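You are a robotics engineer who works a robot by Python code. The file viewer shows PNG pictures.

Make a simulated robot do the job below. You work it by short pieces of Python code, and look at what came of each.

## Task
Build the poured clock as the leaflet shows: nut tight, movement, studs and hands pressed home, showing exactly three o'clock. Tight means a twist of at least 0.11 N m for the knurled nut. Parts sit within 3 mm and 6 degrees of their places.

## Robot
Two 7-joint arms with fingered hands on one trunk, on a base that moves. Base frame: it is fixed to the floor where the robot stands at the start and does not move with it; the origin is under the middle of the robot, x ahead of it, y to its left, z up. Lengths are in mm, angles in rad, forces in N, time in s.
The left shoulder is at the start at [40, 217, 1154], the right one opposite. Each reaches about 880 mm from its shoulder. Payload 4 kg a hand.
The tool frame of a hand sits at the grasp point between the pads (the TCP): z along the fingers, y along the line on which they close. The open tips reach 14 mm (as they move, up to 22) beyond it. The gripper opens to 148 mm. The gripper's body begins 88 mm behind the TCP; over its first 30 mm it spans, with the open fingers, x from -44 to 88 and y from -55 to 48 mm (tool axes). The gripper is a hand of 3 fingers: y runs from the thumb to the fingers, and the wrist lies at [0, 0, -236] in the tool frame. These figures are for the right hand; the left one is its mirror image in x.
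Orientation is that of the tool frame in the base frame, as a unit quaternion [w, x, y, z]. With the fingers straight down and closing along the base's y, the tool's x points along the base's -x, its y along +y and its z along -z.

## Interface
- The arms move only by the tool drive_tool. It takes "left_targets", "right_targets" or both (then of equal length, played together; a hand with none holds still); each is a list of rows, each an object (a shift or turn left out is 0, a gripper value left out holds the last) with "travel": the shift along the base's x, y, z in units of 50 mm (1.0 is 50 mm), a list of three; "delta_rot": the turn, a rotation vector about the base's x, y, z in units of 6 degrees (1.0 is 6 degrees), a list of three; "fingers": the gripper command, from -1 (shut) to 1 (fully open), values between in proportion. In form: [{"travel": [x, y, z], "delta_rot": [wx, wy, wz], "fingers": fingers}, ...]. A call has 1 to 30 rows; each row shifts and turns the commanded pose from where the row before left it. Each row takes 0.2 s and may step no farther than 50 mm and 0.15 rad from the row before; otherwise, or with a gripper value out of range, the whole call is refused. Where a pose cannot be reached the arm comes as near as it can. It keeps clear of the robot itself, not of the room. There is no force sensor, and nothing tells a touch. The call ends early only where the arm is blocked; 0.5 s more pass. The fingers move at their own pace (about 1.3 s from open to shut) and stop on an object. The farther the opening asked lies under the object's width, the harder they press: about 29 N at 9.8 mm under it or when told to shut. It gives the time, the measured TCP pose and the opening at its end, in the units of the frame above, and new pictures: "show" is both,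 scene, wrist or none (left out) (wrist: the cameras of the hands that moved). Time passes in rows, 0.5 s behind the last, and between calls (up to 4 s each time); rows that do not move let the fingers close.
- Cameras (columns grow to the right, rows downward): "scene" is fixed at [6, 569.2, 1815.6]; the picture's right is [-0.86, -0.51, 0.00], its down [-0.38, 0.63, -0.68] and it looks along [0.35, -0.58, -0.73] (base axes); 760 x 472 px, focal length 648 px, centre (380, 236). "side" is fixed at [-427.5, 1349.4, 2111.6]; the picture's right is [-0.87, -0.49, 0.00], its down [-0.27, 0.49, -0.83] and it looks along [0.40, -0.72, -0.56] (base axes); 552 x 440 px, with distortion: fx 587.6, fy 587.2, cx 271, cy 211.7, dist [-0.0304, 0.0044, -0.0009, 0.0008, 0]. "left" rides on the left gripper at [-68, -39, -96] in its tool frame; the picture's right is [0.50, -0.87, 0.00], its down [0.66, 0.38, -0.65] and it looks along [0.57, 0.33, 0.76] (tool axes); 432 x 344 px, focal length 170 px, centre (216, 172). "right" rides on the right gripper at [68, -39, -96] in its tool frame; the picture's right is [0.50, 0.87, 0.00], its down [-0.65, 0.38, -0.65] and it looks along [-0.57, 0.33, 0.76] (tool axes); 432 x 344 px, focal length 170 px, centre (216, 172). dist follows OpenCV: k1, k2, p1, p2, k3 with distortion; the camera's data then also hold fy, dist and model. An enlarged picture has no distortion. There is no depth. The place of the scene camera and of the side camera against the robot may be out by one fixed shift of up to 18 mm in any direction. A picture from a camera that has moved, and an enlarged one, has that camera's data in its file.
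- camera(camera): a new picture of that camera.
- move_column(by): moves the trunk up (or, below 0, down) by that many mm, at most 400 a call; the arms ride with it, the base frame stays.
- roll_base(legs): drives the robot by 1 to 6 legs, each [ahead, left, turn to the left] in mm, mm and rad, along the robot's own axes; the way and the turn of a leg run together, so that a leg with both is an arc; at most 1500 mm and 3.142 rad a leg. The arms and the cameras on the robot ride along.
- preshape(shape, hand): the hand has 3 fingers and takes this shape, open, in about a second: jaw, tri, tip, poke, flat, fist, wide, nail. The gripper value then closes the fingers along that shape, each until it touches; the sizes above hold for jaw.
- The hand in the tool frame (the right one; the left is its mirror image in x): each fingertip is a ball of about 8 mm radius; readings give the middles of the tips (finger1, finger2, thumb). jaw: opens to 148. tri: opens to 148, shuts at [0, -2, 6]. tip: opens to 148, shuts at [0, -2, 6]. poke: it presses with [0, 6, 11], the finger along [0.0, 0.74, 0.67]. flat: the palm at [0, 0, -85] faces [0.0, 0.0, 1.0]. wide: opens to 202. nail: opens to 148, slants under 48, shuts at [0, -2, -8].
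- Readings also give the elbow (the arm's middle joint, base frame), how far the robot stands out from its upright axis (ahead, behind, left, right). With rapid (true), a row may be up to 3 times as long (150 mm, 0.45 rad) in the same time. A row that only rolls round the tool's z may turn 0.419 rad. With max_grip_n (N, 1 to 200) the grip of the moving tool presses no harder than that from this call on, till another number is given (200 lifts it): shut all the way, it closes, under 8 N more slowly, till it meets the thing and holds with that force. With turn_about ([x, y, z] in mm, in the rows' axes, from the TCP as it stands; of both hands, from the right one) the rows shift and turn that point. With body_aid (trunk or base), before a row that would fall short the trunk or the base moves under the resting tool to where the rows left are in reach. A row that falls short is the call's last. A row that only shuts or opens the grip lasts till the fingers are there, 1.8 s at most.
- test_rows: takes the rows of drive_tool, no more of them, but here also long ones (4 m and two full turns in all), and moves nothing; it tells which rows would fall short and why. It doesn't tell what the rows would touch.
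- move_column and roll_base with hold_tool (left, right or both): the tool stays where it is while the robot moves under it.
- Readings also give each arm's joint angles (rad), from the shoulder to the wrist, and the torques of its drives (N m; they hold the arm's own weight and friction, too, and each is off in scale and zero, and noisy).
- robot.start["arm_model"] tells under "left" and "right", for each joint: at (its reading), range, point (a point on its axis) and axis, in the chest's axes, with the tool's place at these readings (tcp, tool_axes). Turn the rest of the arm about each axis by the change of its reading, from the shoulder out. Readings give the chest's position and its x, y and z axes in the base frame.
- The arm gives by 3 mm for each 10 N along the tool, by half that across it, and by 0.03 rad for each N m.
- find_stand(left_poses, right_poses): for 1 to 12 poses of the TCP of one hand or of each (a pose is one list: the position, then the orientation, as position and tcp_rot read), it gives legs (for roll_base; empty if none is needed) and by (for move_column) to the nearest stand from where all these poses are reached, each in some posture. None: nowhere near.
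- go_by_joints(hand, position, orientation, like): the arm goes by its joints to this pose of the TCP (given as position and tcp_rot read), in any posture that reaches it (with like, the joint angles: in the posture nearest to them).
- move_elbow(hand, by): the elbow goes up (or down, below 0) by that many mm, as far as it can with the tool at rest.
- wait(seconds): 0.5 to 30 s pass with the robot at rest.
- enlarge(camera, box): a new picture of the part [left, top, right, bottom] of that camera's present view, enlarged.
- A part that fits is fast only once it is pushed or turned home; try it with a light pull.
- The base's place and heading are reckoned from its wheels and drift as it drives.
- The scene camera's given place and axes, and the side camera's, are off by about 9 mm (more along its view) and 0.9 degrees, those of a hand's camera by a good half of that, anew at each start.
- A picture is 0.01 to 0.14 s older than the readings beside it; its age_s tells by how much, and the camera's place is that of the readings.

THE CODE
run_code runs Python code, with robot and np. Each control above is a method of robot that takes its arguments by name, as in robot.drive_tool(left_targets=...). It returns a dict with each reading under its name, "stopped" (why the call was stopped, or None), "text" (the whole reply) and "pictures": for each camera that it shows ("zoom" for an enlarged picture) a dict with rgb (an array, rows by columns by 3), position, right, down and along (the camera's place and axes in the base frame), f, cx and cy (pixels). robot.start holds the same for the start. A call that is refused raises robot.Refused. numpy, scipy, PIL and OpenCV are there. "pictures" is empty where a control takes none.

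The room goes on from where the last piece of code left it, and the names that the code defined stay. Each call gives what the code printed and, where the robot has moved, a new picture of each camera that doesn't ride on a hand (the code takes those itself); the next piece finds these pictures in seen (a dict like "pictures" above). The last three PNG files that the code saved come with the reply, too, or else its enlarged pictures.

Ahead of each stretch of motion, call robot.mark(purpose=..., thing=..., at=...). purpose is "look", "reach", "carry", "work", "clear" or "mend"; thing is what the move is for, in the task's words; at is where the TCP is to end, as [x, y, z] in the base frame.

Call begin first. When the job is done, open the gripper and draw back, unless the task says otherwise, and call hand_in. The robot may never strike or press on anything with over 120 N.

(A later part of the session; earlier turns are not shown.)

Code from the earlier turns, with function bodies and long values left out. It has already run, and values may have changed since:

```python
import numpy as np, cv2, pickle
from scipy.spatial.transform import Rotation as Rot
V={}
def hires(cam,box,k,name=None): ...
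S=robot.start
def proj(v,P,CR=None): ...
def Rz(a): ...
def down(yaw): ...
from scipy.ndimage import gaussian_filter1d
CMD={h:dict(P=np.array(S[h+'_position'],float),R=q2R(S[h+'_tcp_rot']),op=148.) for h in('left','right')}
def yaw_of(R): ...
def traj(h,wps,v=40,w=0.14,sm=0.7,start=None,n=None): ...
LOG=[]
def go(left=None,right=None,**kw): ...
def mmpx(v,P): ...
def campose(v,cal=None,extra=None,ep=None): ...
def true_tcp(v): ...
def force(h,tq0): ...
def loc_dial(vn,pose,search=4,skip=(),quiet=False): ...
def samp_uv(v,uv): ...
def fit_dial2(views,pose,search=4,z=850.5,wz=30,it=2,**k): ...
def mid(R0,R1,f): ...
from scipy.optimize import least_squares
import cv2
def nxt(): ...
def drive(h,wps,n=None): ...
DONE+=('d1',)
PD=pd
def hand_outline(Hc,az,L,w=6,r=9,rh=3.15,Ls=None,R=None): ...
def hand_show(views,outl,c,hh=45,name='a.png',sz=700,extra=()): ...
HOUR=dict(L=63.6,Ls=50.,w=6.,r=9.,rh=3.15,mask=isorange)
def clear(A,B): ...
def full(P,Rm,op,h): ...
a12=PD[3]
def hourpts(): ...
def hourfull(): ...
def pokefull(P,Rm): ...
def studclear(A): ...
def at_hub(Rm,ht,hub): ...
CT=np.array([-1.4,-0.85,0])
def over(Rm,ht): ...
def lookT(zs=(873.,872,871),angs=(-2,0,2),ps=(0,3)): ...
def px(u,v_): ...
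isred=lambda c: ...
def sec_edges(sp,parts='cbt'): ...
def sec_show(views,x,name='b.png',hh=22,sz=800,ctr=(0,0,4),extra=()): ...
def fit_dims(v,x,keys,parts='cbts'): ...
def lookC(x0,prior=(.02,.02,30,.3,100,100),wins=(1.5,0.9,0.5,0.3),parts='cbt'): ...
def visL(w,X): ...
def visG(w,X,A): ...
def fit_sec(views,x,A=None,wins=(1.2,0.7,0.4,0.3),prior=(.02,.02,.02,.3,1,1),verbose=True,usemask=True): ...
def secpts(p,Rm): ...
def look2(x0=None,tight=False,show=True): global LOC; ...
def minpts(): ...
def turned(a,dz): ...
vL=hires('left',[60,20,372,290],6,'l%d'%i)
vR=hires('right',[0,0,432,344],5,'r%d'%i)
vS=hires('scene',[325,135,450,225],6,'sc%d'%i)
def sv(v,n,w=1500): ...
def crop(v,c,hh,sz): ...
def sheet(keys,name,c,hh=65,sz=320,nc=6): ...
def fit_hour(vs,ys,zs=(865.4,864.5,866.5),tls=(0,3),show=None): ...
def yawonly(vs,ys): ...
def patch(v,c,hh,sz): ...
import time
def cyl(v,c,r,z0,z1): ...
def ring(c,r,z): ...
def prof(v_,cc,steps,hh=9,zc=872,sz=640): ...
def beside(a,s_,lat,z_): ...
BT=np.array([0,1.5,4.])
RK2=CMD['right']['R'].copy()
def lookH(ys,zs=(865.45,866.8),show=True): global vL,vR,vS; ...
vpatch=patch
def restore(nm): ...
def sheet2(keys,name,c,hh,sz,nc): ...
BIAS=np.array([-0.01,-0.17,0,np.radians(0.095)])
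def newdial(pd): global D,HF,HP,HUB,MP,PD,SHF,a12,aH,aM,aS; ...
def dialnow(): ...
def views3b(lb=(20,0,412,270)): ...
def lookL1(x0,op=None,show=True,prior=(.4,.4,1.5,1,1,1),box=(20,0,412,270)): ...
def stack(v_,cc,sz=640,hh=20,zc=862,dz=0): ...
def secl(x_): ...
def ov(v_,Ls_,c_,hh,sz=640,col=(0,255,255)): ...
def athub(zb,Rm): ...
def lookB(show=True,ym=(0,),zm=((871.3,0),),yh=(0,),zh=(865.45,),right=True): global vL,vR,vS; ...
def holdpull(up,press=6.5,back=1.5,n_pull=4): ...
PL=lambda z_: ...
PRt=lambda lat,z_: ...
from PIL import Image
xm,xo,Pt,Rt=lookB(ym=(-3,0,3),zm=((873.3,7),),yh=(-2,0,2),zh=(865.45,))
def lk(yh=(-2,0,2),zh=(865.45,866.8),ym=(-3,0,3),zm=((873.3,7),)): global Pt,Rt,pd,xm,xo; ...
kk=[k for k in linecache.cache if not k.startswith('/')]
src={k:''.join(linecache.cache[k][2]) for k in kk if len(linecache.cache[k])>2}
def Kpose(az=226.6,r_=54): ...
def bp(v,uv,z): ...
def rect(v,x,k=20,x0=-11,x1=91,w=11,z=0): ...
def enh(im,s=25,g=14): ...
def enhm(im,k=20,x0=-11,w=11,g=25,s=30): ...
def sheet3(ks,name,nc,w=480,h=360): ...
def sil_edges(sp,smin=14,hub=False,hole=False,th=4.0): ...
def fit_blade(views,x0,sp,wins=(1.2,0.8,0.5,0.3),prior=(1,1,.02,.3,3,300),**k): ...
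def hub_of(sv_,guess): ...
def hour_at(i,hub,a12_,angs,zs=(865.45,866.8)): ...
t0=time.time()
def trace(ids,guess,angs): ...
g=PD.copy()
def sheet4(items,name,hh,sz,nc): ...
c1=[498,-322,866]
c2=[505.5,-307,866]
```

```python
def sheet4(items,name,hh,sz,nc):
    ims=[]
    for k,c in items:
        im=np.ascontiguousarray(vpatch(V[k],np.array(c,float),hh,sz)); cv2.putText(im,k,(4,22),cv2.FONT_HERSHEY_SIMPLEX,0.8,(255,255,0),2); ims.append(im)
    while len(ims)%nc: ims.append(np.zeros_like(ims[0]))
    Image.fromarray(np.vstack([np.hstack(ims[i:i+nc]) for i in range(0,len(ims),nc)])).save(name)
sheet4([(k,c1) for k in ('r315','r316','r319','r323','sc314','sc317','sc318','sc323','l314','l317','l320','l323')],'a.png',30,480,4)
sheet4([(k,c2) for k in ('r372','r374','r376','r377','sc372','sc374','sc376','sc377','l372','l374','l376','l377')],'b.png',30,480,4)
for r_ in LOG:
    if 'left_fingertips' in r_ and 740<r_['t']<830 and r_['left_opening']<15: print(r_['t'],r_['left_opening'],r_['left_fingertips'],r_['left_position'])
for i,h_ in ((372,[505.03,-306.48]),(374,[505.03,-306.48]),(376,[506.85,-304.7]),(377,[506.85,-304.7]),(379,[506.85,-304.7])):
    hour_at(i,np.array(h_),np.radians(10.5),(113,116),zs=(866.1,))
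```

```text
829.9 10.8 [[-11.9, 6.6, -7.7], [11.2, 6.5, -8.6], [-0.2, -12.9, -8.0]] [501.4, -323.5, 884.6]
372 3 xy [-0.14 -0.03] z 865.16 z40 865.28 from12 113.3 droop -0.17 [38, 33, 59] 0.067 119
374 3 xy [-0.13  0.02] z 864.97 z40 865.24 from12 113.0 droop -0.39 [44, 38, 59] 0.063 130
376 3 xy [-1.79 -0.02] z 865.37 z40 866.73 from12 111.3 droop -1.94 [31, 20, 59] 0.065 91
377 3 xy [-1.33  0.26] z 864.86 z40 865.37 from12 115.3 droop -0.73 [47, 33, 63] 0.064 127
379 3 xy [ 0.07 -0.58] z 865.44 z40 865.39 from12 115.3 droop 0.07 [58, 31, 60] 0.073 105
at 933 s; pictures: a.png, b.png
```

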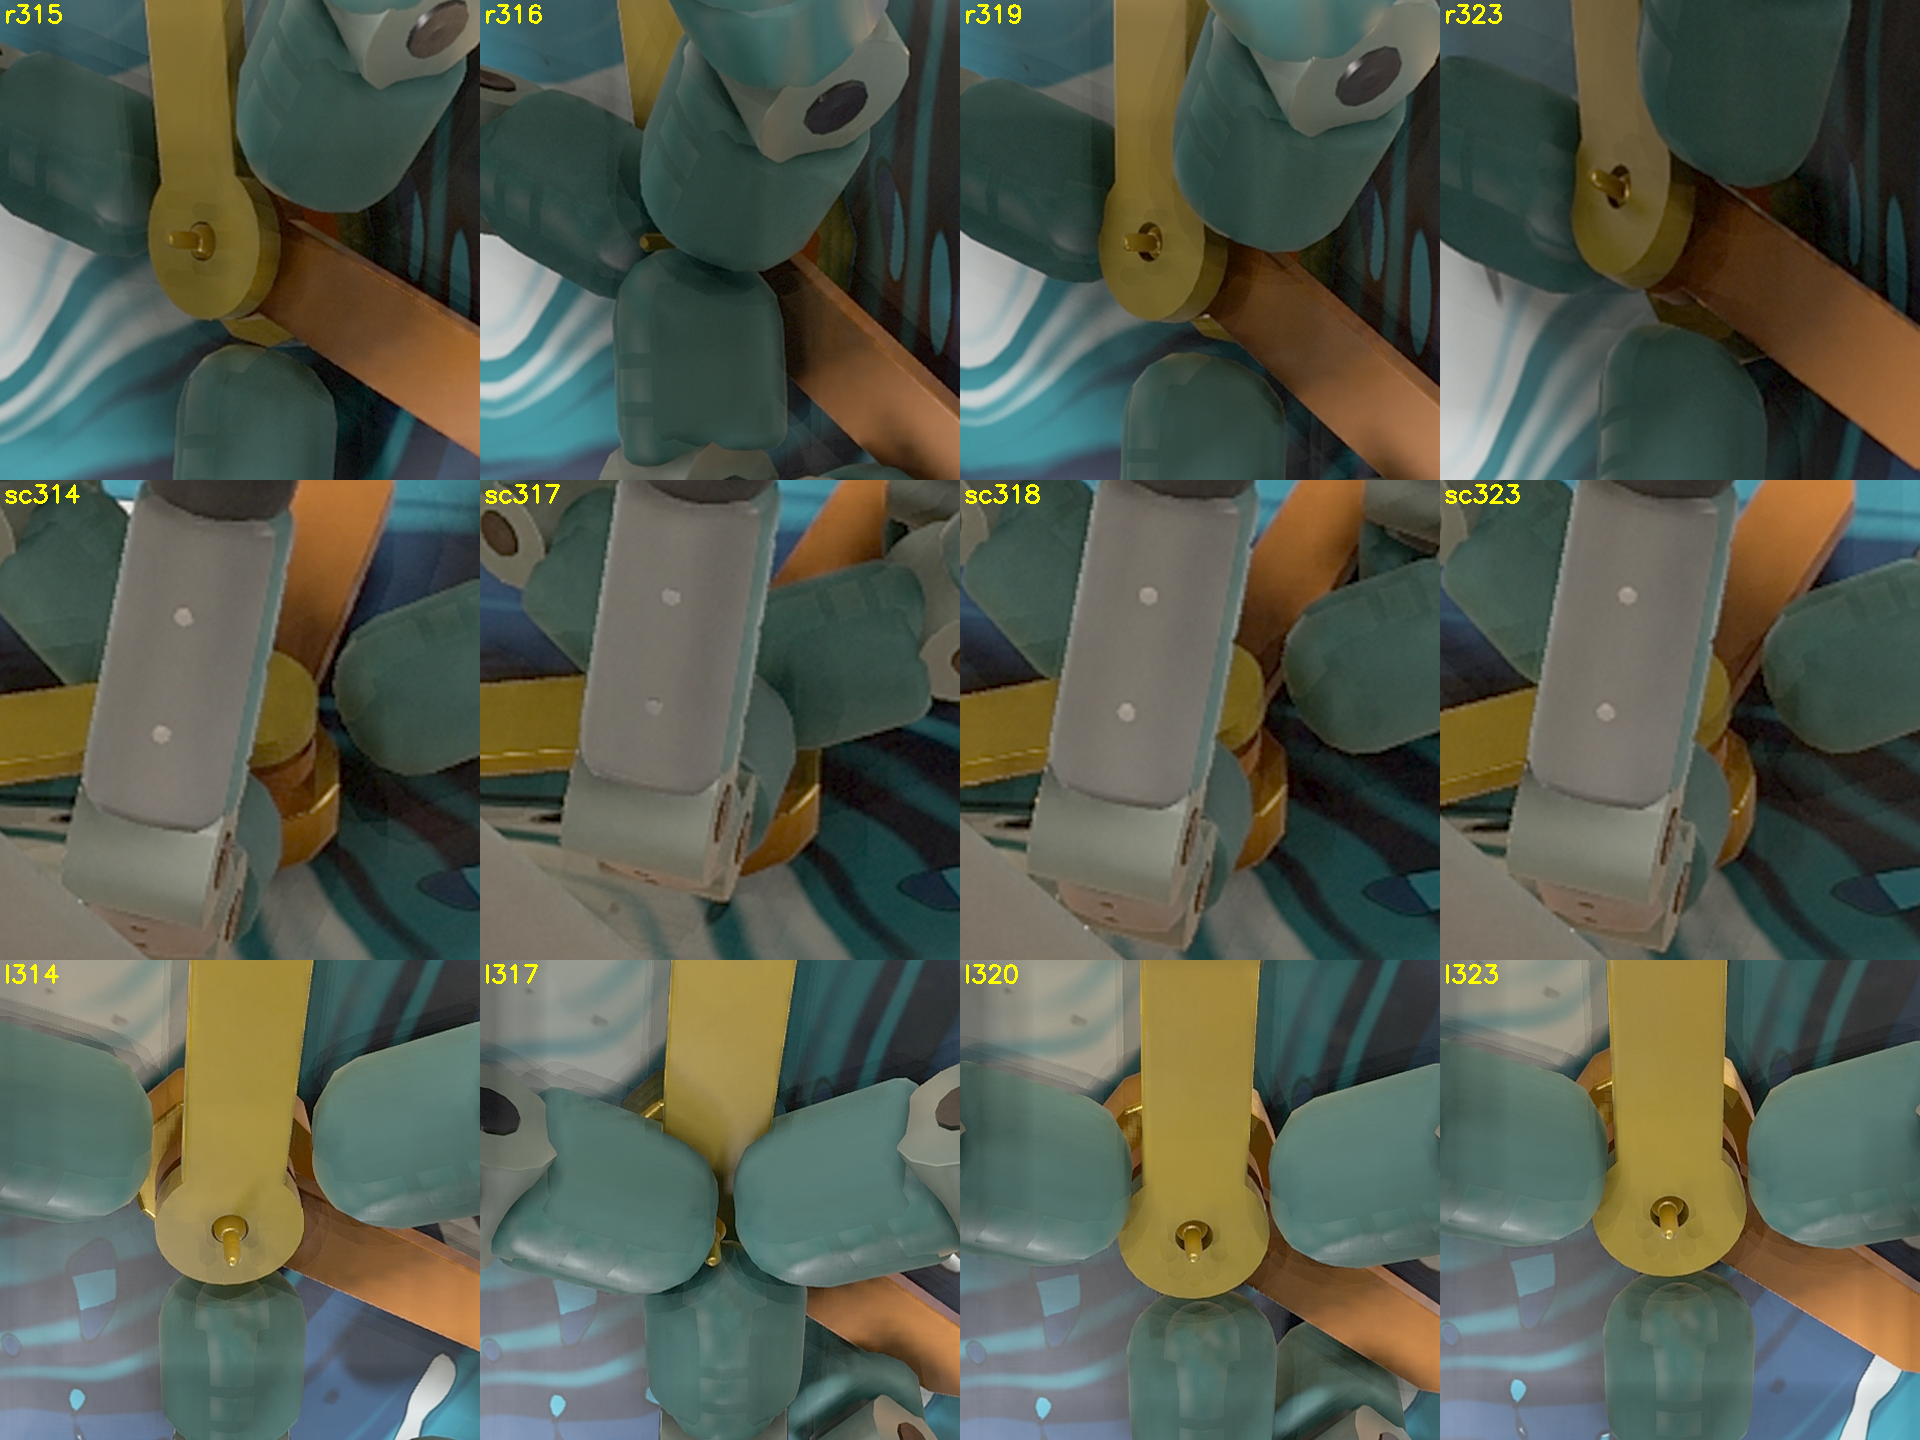

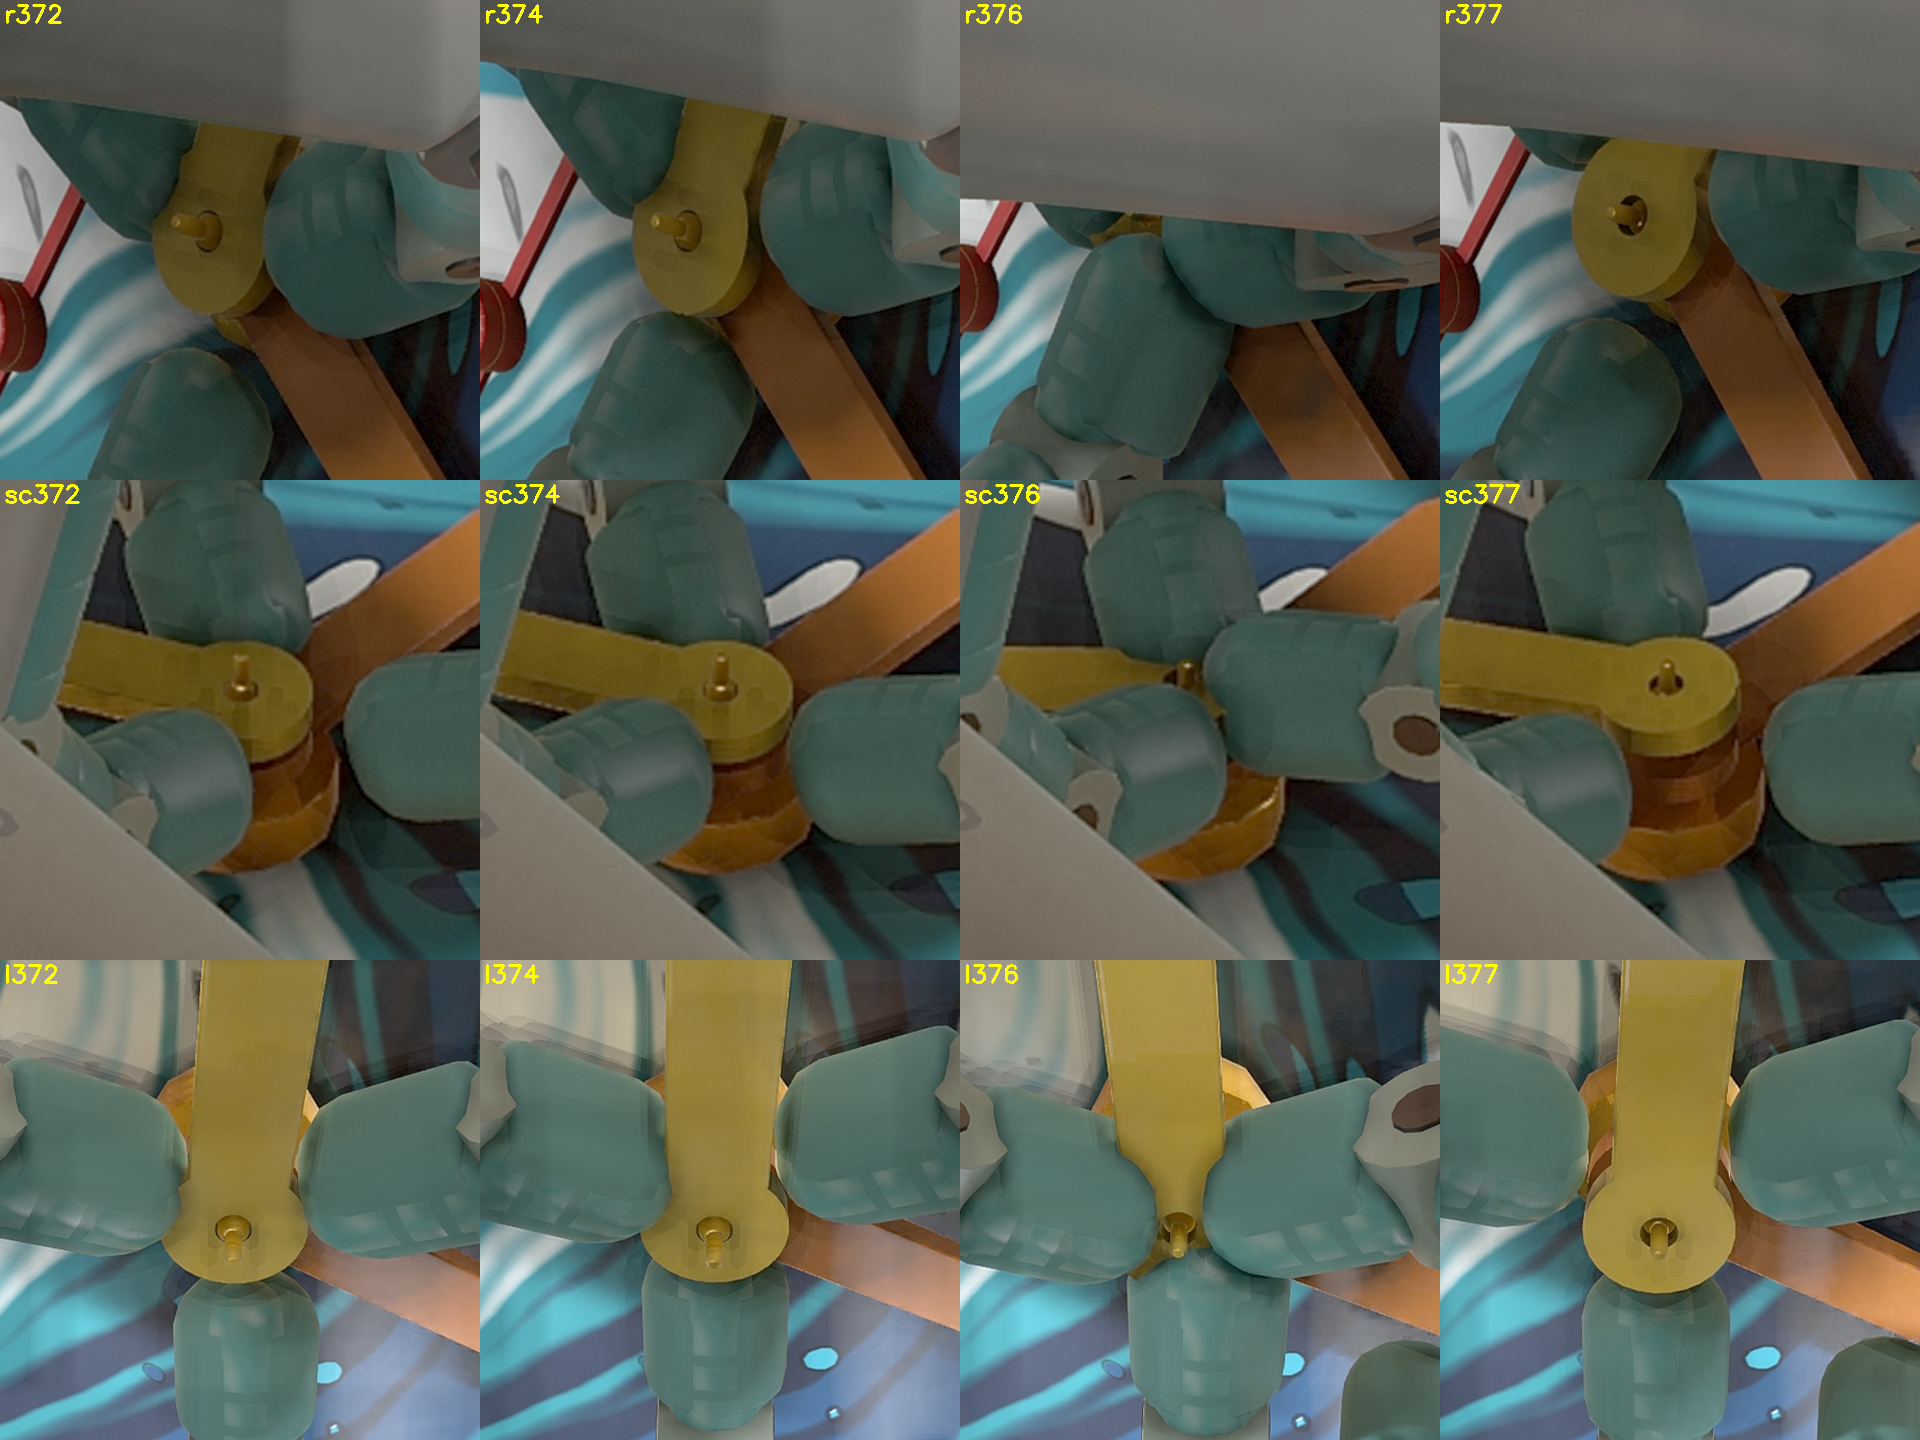

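```python
HUB=np.array([508.95,-303.9]); SHF=HUB.copy(); aH=np.radians(-103.3); HF=hourfull(); HP=hourpts()
c=dict(CMD['left']); RHb=down(np.degrees(aH)+150); dRl=c['R']@Rt.T; offL=np.array([-0.45,-1.4,0.25])
Pn=athub(864.7,RHb)+offL; print(Pn-c['P'],np.degrees(Rot.from_matrix(dRl).as_rotvec()))
robot.mark(purpose='mend',thing='hour hand',at=athub(864.7,RHb).tolist())
drive('left',[dict(P=c['P']+(Pn-c['P'])*[u,u,w_],R=mid(c['R'],dRl@RHb,u),op=o) for u,w_,o in ((0.2,0,14),(0.5,0,25),(0.8,0.15,25),(1,0.55,25),(1,0.9,25),(1,1,25))],n=20)
def lookH2(angs=(0,),zs=(866.,),show=True):
    global vL,vR,vS,Pt,Rt,xo
    pd,n_,s_=dialnow()
    if n_>=6 and (np.linalg.norm(pd[:2]-BIAS[:2]-PD[:2])>0.5 or abs(pd[3]-BIAS[3]-PD[3])>0.006): newdial(pd)
    i=nxt(); vL=hires('left',[20,0,412,270],5,'l%d'%i); loc_dial('l%d'%i,PD,skip=DONE); vS=hires('scene',[320,135,440,225],6,'sc%d'%i); vR=hires('right',[40,0,392,220],4,'r%d'%i); loc_dial('r%d'%i,PD,skip=DONE)
    vs=[vL,vS,vR]; Pt,Rt=true_tcp(vL); best=None
    for a_ in angs:
        for z_ in zs:
            x,n,m,g=fit_blade(vs,np.r_[HUB,z_,aH+np.radians(a_),0,0],HOUR,hole=True)
            if best is None or g>best[3]: best=(x,n,m,g)
    x=xo=best[0]; print('hour xy',(x[:2]-HUB).round(2),'z %.2f z40 %.2f from12 %.1f droop %.2f'%(x[2],x[2]-40*x[4],np.degrees(a12-x[3]),np.degrees(x[4])),best[1],'%.3f'%best[2],best[3])
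    g_=Pt+Rt@(CT+[0,0,-10.7]); print('grip centre - hub',g_[:2]-HUB,'z %.2f'%g_[2],'yaw %.1f'%yaw_of(Rt),'cmd-true',CMD['left']['P']-Pt,'op',S['left_opening'],'t',S['t'])
    if show:
        ol=hand_outline(x[:3],0,HOUR['L'],w=6,r=9,rh=HOUR['rh'],Ls=50,R=Rot.from_euler('ZYX',x[3:6]).as_matrix())
        hand_show(vs,ol,np.r_[HUB+[0,-18],866],50,'a.png',650); hand_show(vs,[],np.r_[HUB,866],20,'b.png',650)
lookH2()
```

```text
[ 0.14 -0.03 -6.14] [-0.14  0.13 -0.22]
scene: moved [0.23 0.13] -0.07 deg [7]
l391 n 16 med 0.09 max 0.48 e [-0.25 -0.89  0.92  0.07 -1.    0.34]
r391 n 12 med 0.07 max 0.33 e [-1.02  2.28  0.52 -0.08  3.71  0.15]
hour xy [-0.01 -0.28] z 865.58 z40 865.39 from12 115.5 droop 0.27 [71, 52, 80] 0.073 157
grip centre - hub [-0.91 -0.58] z 864.93 yaw 46.2 cmd-true [ 0.45 -0.79  0.02] op 27.2 t 934.1
at 934 s; pictures: scene, side, a.png, b.png
```

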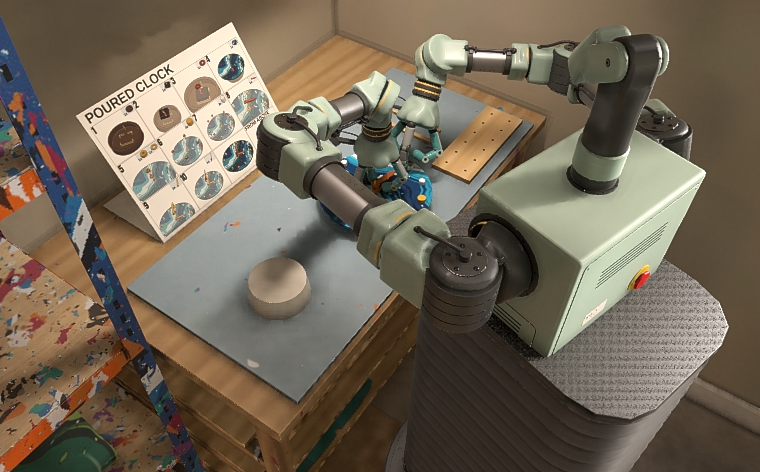

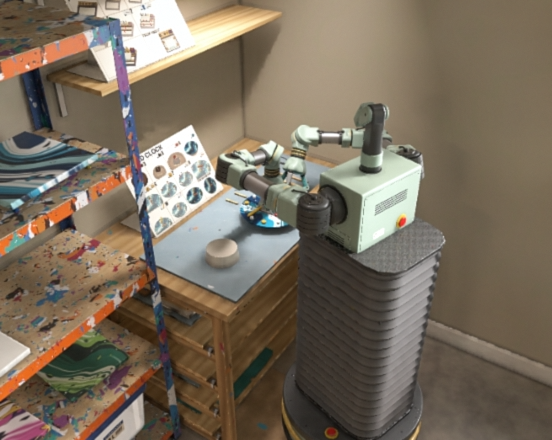

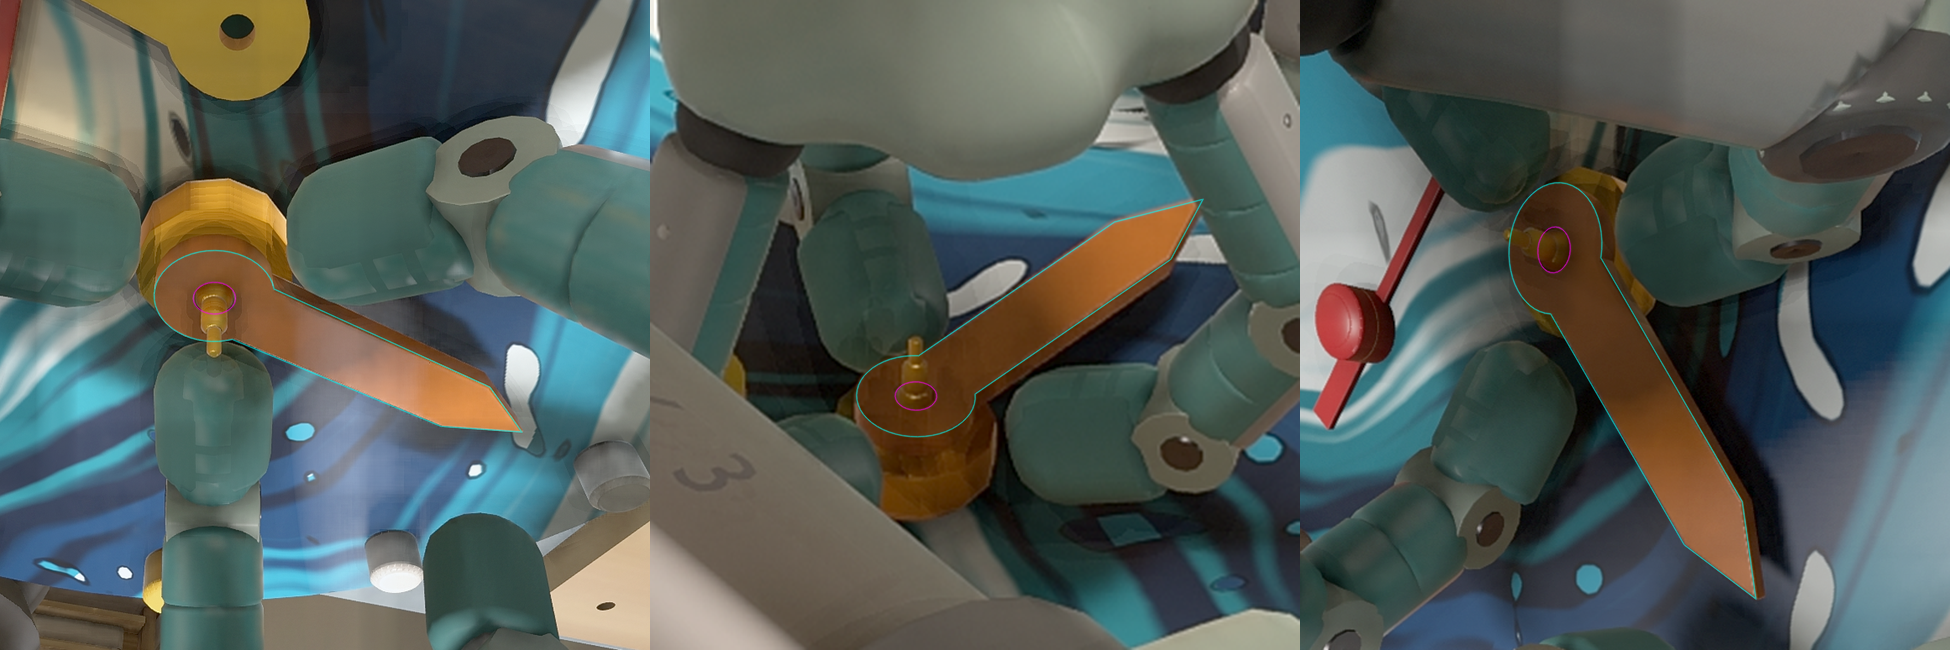

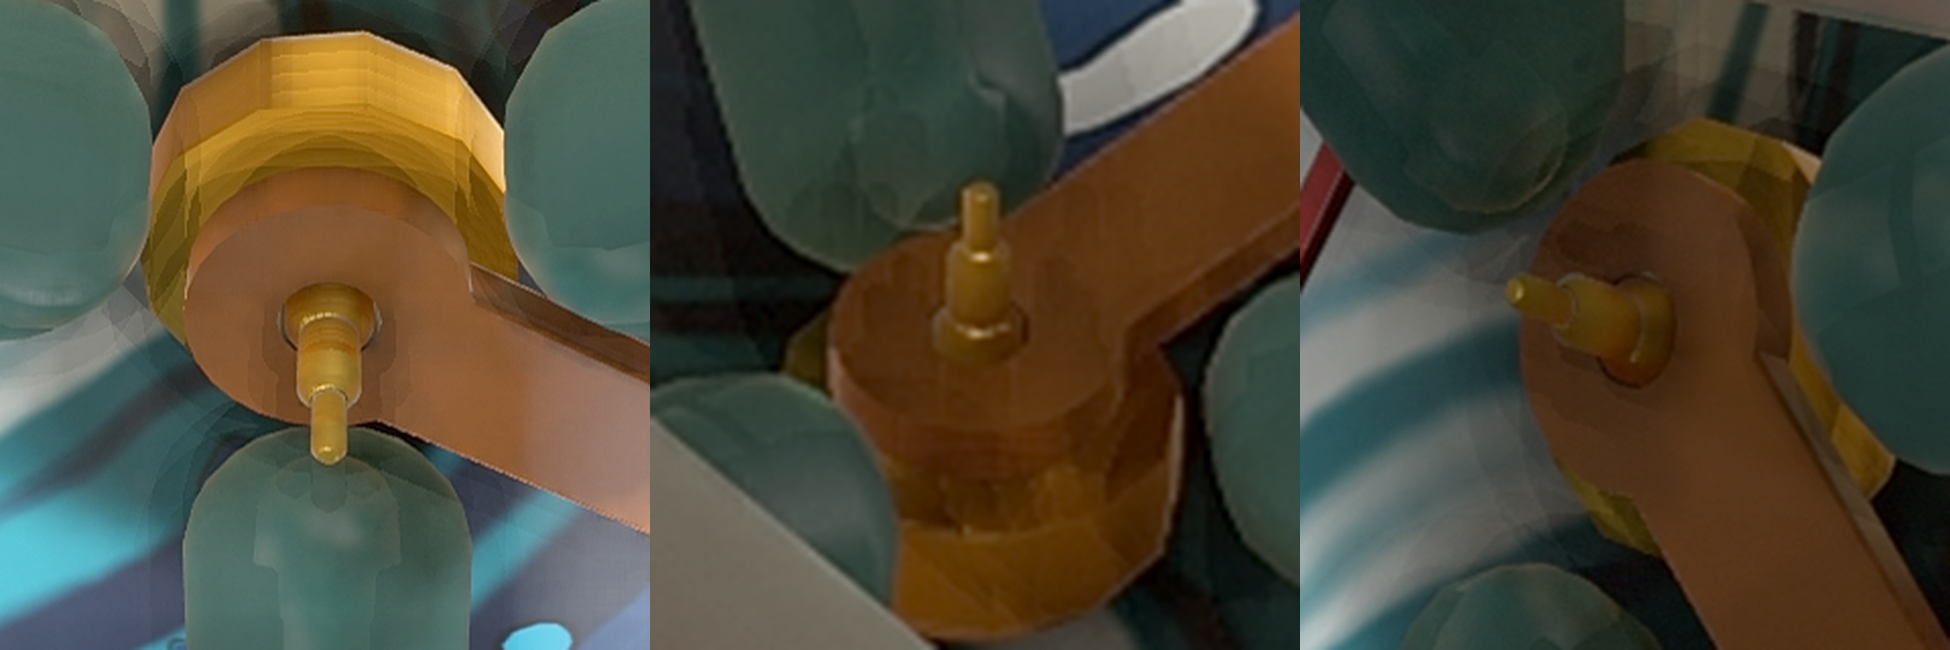

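```python
c=dict(CMD['left']); g_=Pt+Rt@(CT+[0,0,-10.7]); e=np.r_[HUB+[0,-0.15]-g_[:2],864.6-g_[2]]; print(e)
robot.mark(purpose='mend',thing='hour hand',at=(Pt+e).tolist())
tq0=np.array(S['left_joint torques'])
drive('left',[dict(P=c['P']+e,R=c['R'],op=23),dict(P=c['P']+e,R=c['R'],op=22),dict(P=c['P']+e,R=c['R'],op=9),dict(P=c['P']+e,R=c['R'],op=9),dict(P=c['P']+e,R=c['R'],op=9)],n=20)
print(S['left_opening'],S['left_fingertips'],force('left',tq0))
lookH2()
```

```text
[ 0.91  0.43 -0.33]
21.4 [[-15.3, 7.8, -10.1], [15.1, 9.6, -9.3], [0.5, -18.6, -9.4]] [-1.5  -0.98  0.06]
scene: moved [0.23 0.18] -0.27 deg [8]
l393 n 16 med 0.06 max 0.50 e [-0.02 -0.2  -0.91 -2.04 -0.27  3.  ]
r393 n 13 med 0.10 max 0.36 e [-0.81  2.33  0.59  0.43  2.51  3.  ]
hour xy [-0.   -0.24] z 865.66 z40 865.39 from12 115.4 droop 0.38 [66, 35, 80] 0.063 152
grip centre - hub [-0.4  -0.04] z 864.36 yaw 46.6 cmd-true [ 0.85 -0.89  0.27] op 21.4 t 935.6
at 936 s; pictures: scene, side, a.png, b.png
```

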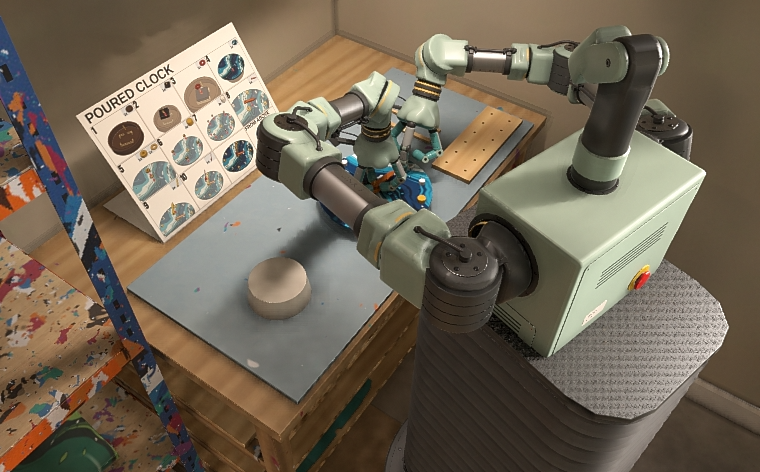

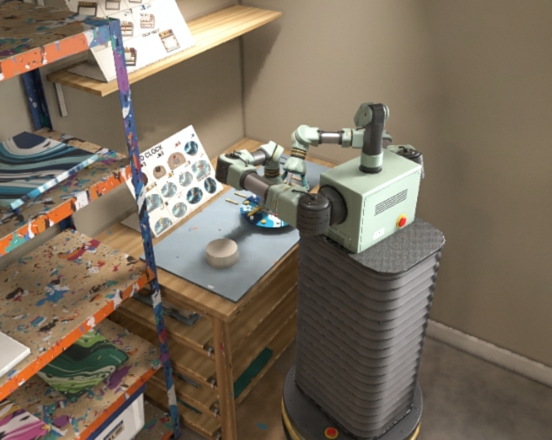

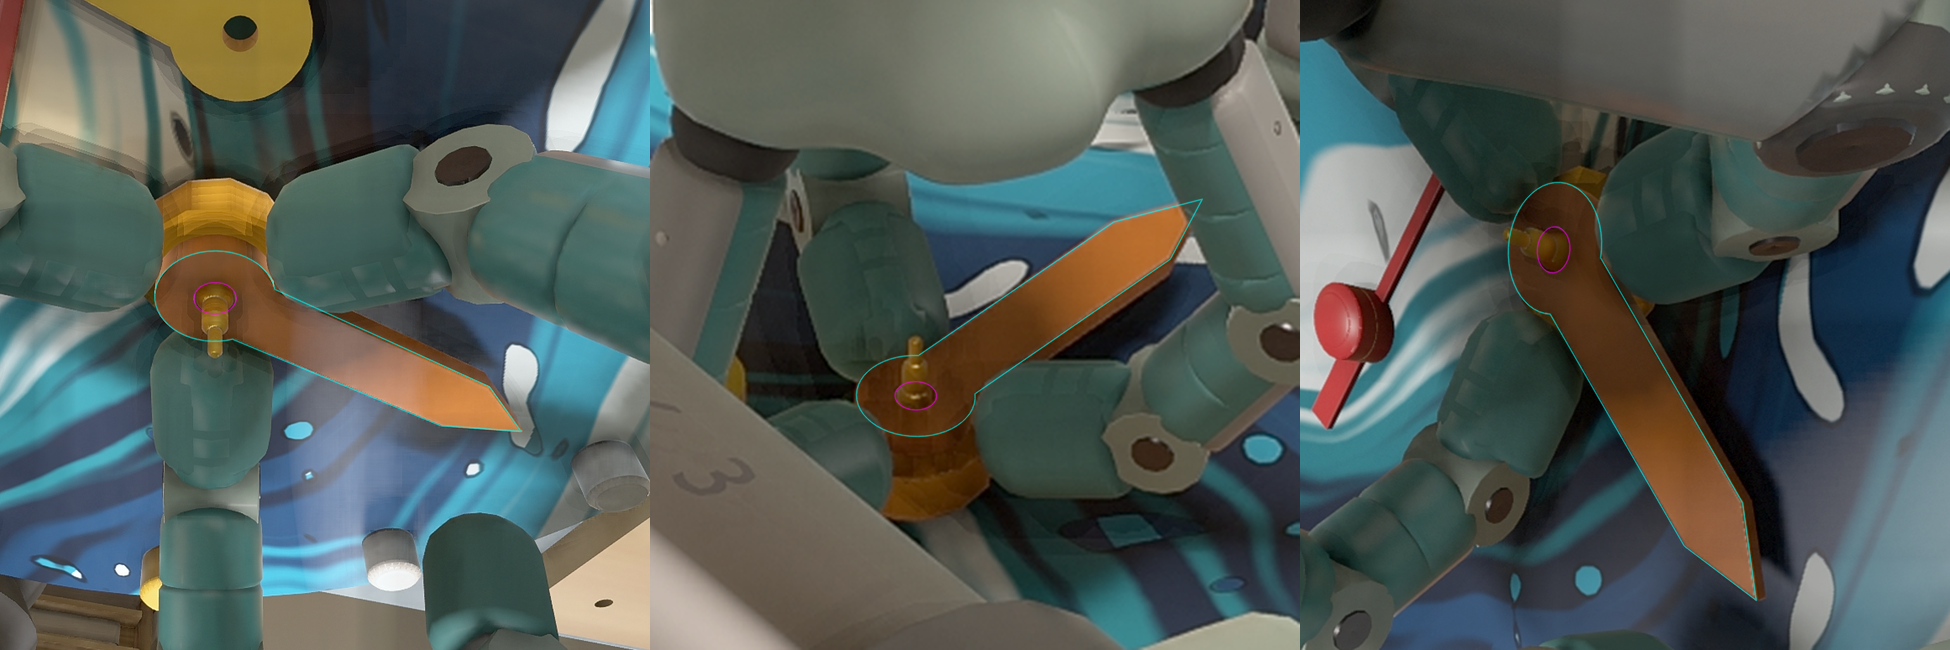

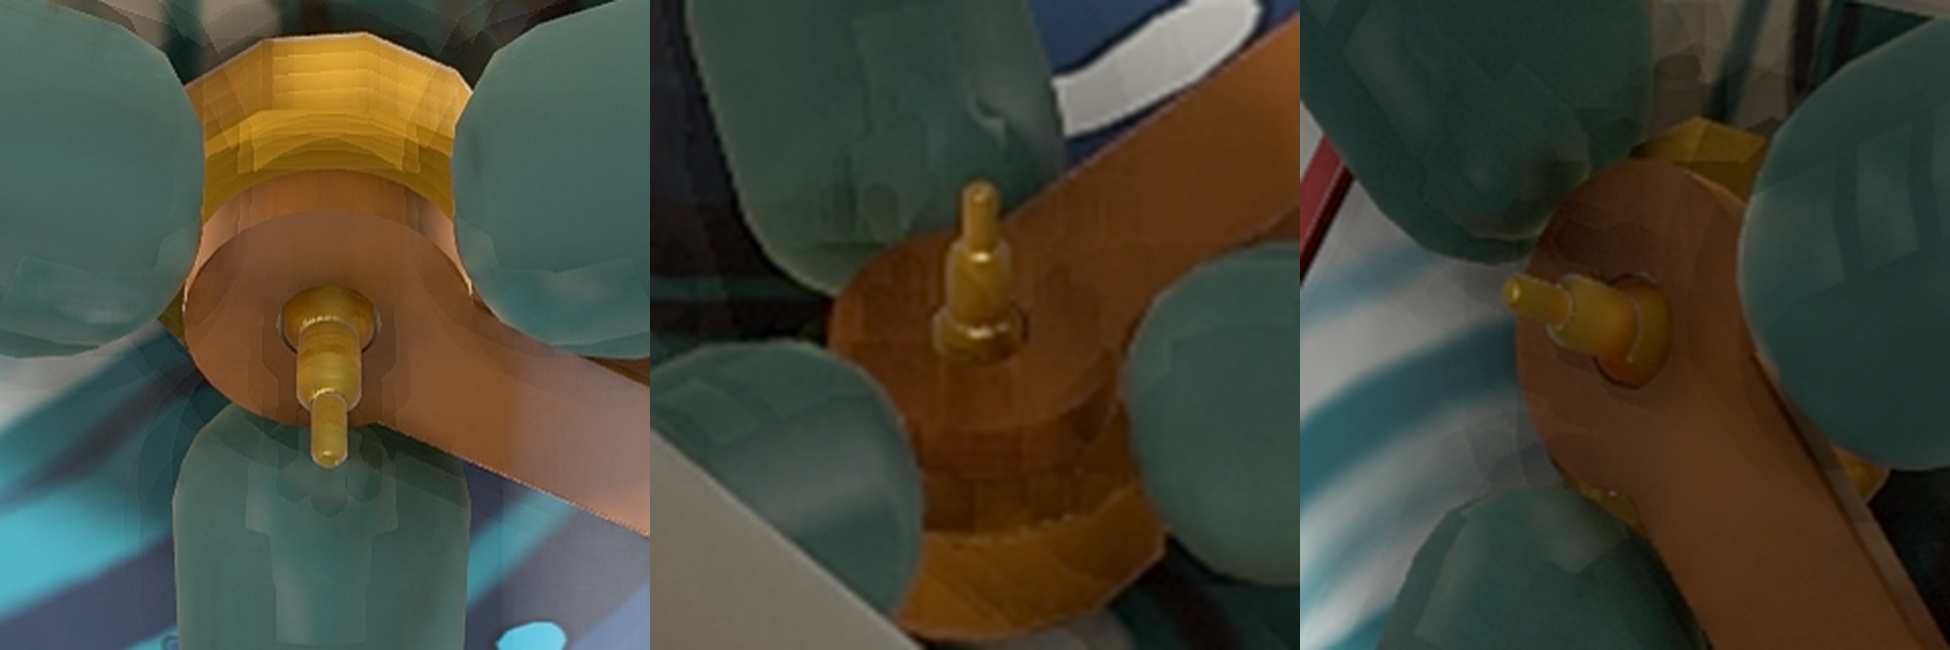

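```python
print(BT)
for k in kk:
    if 'RK2=' in src[k]: print(k,[l for l in src[k].splitlines() if 'RK2=' in l][:1])
for k in kk[:120]:
    ls=[l for l in src[k].splitlines() if 'tray' in l.lower() and ('R_' in l or 'rad' in l or 'RT' in l)]
    if ls: print(k,ls[0][:150])
LHs=[full(athub(z_,Rt)+Rt@CT,Rt,o_,'left') for z_,o_ in ((864.4,21),(871,10))]
res=[]
for r_ in (40,44,48,52):
  for az in (225,229,233,237,277,281,285,289):
    Kp=np.r_[HUB+r_*np.array([np.cos(np.radians(az)),np.sin(np.radians(az))]),858.5]
    best=(-99,)
    for dphi in (-30,-15,0,15,30):
      for dt in (0,8,16):
        h_=Rz(np.radians(dphi))@(-RK2[:,2]*[1,1,0]); h_/=np.linalg.norm(h_); Rm=Rot.from_rotvec(np.cross([0,0,1],h_)*np.radians(dt)).as_matrix()@Rz(np.radians(dphi))@RK2
        A=pokefull(Kp-Rm@BT-[0,0,2],Rm); B=(A[0][4:],A[1][4:])
        m=min(min(clear(L_,A) for L_ in LHs),studclear(A),clear(A,HF),(B[0][:,2]-B[1]).min()-848)
        if m>best[0]: best=(round(m,1),dphi,dt)
    res.append((r_,az,best))
print([r for r in res if r[2][0]>0])
```

```text
[0.  1.5 4. ]
code469 ["BT=np.array([0,1.5,4.]); dK2=np.array([-0.1,-3.3,-1.2]); RK2=CMD['right']['R'].copy()"]
code35 TR,w_,e_,n_=fit_tray([V['r1'],V['r2'],V['sc2']],[494.3,-295.7,832.5,np.radians(-4.1)],win=2)
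code55 TR1,w_,e_,n_=fit_tray([s14,r14],[495,-308.5,TR[2],np.radians(-2)],win=1.5,fixz=True); print(TR1[:3],np.degrees(TR1[3]),w_,e_,n_)
[(40, 225, (np.float64(1.8), -30, 16)), (40, 229, (np.float64(2.2), -30, 8)), (40, 233, (np.float64(0.9), 0, 8)), (40, 277, (np.float64(0.3), 30, 16)), (40, 281, (np.float64(2.4), 30, 8)), (40, 285, (np.float64(1.1), 30, 8)), (44, 225, (np.float64(2.1), -30, 8)), (44, 229, (np.float64(1.6), 15, 16)), (44, 233, (np.float64(2.5), 0, 8)), (44, 237, (np.float64(0.1), -15, 0)), (44, 277, (np.float64(1.2), 30, 8)), (44, 281, (np.float64(3.5), 30, 8)), (44, 285, (np.float64(2.4), -15, 8)), (44, 289, (np.float64(0.8), -15, 8)), (48, 225, (np.float64(1.4), -30, 0)), (48, 229, (np.float64(3.5), -30, 0)), (48, 233, (np.float64(2.2), 15, 16)), (48, 237, (np.float64(1.3), -30, 0)), (48, 277, (np.float64(1.8), 30, 8)), (48, 281, (np.float64(4.6), 30, 0)), (48, 285, (np.float64(4.0), -15, 0)), (48, 289, (np.float64(1.3), 30, 0)), (52, 225, (np.float64(3.3), -30, 0)), (52, 229, (np.float64(1.7), -30, 0)), (52, 233, (np.float64(2.2), 15, 16)), (52, 237, (np.float64(1.5), 15, 8)), (52, 277, (np.float64(3.0), 15, 0)), (52, 281, (np.float64(4.5), 30, 0)), (52, 285, (np.float64(4.6), -15, 0)), (52, 289, (np.float64(3.0), 0, 0))]
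at 936 s; pictures: none, as the robot has not moved
```

```python
h_=-RK2[:,2]*[1,1,0]; h_/=np.linalg.norm(h_); RK3=Rot.from_rotvec(np.cross([0,0,1],h_)*np.radians(8)).as_matrix()@RK2
Kp=np.r_[HUB+44.5*np.array([np.cos(np.radians(233)),np.sin(np.radians(233))]),858.5]
PtR,RtR=true_tcp(vR); dk=CMD['right']['P']-PtR; print('dk',dk,np.degrees(Rot.from_matrix(CMD['right']['R']@RtR.T).as_rotvec()))
dk=(dk+np.array([0.3,-2.9,-1.4]))/2
PK_=Kp-RK3@BT+dk; cR=dict(CMD['right']); cL=dict(CMD['left'])
tr=traj('right',[dict(P=PK_+h_*14+[-1,0,12],R=RK3,op=148.,v=9),dict(P=PK_+h_*2+[0,0,3],R=RK3,op=148.,v=7)],sm=0.5)
print([round(min(clear(LHs[0],pokefull(t_['P']-dk,t_['R'])),99),1) for t_ in tr],[round(clear(HF,pokefull(t_['P']-dk,t_['R'])),1) for t_ in tr],[round(studclear(pokefull(t_['P']-dk,t_['R'])),1) for t_ in tr])
press,up=7.0,7.0
pr=[t_ for t_ in tr]+[dict(P=PK_+h_*a_+[0,0,z_],R=RK3,op=148.) for a_,z_ in ((0.5,0.5),(0.4,-2),(1.0,-4.7),(1.5,-press))]
pl=[cL['P']]*len(pr)
for u in (0.25,0.5,0.7,0.85,1,1): pr.append(pr[-1]); pl.append(cL['P']+[0,0,up*u])
for a_,z_,b_ in ((1.0,-4,0.5),(0.4,0.5,1),(3,6,1),(12,13,1),(22,19,1)): pr.append(dict(P=PK_+h_*a_+[0,0,z_],R=RK3,op=148.)); pl.append(cL['P']+[0,0,up-b_])
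if min(clear(LHs[0],pokefull(t_['P']-dk,t_['R'])) for t_ in tr)>0.5:
    robot.mark(purpose='mend',thing='hour hand',at=(Pt+[0,0,up-1]).tolist())
    go(left=[dict(P=p_,R=cL['R'],op=9) for p_ in pl],right=pr)
    print('t',S['t'],'op',S['left_opening'],S['left_fingertips'],force('left',tq0))
    lookH2(angs=(-2,0,2),zs=(865.5,868))
```

```text
dk [ 1.38 -2.38 -2.43] [ 0.05 -0.09 -0.39]
[np.float64(13.9), np.float64(12.3), np.float64(10.7), np.float64(9.2), np.float64(7.9), np.float64(7.4)] [np.float64(13.0), np.float64(8.0), np.float64(3.3), np.float64(2.0), np.float64(2.6), np.float64(2.7)] [np.float64(21.9), np.float64(16.6), np.float64(11.6), np.float64(8.5), np.float64(6.5), np.float64(6.0)]
t 940.3 op 9.0 [[-9.2, 3.1, -9.8], [8.6, 5.7, -10.2], [-0.2, -13.8, -7.6]] [ 1.86 -3.04  0.65]
scene: moved [0.28 0.16] -0.28 deg [9]
l395 n 18 med 0.06 max 0.54 e [ 0.48  0.38 -0.63 -0.48  0.11  1.61]
r395 n 13 med 0.14 max 0.42 e [-0.54  2.74  2.45  1.3   1.15  3.45]
hour xy [0.39 0.28] z 866.42 z40 866.12 from12 119.2 droop 0.43 [38, 13, 54] 0.068 87
grip centre - hub [0.45 0.03] z 871.13 yaw 46.6 cmd-true [ 0.   -0.98 -0.51] op 9.0 t 940.3
at 940 s; pictures: scene, side, a.png, b.png
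```

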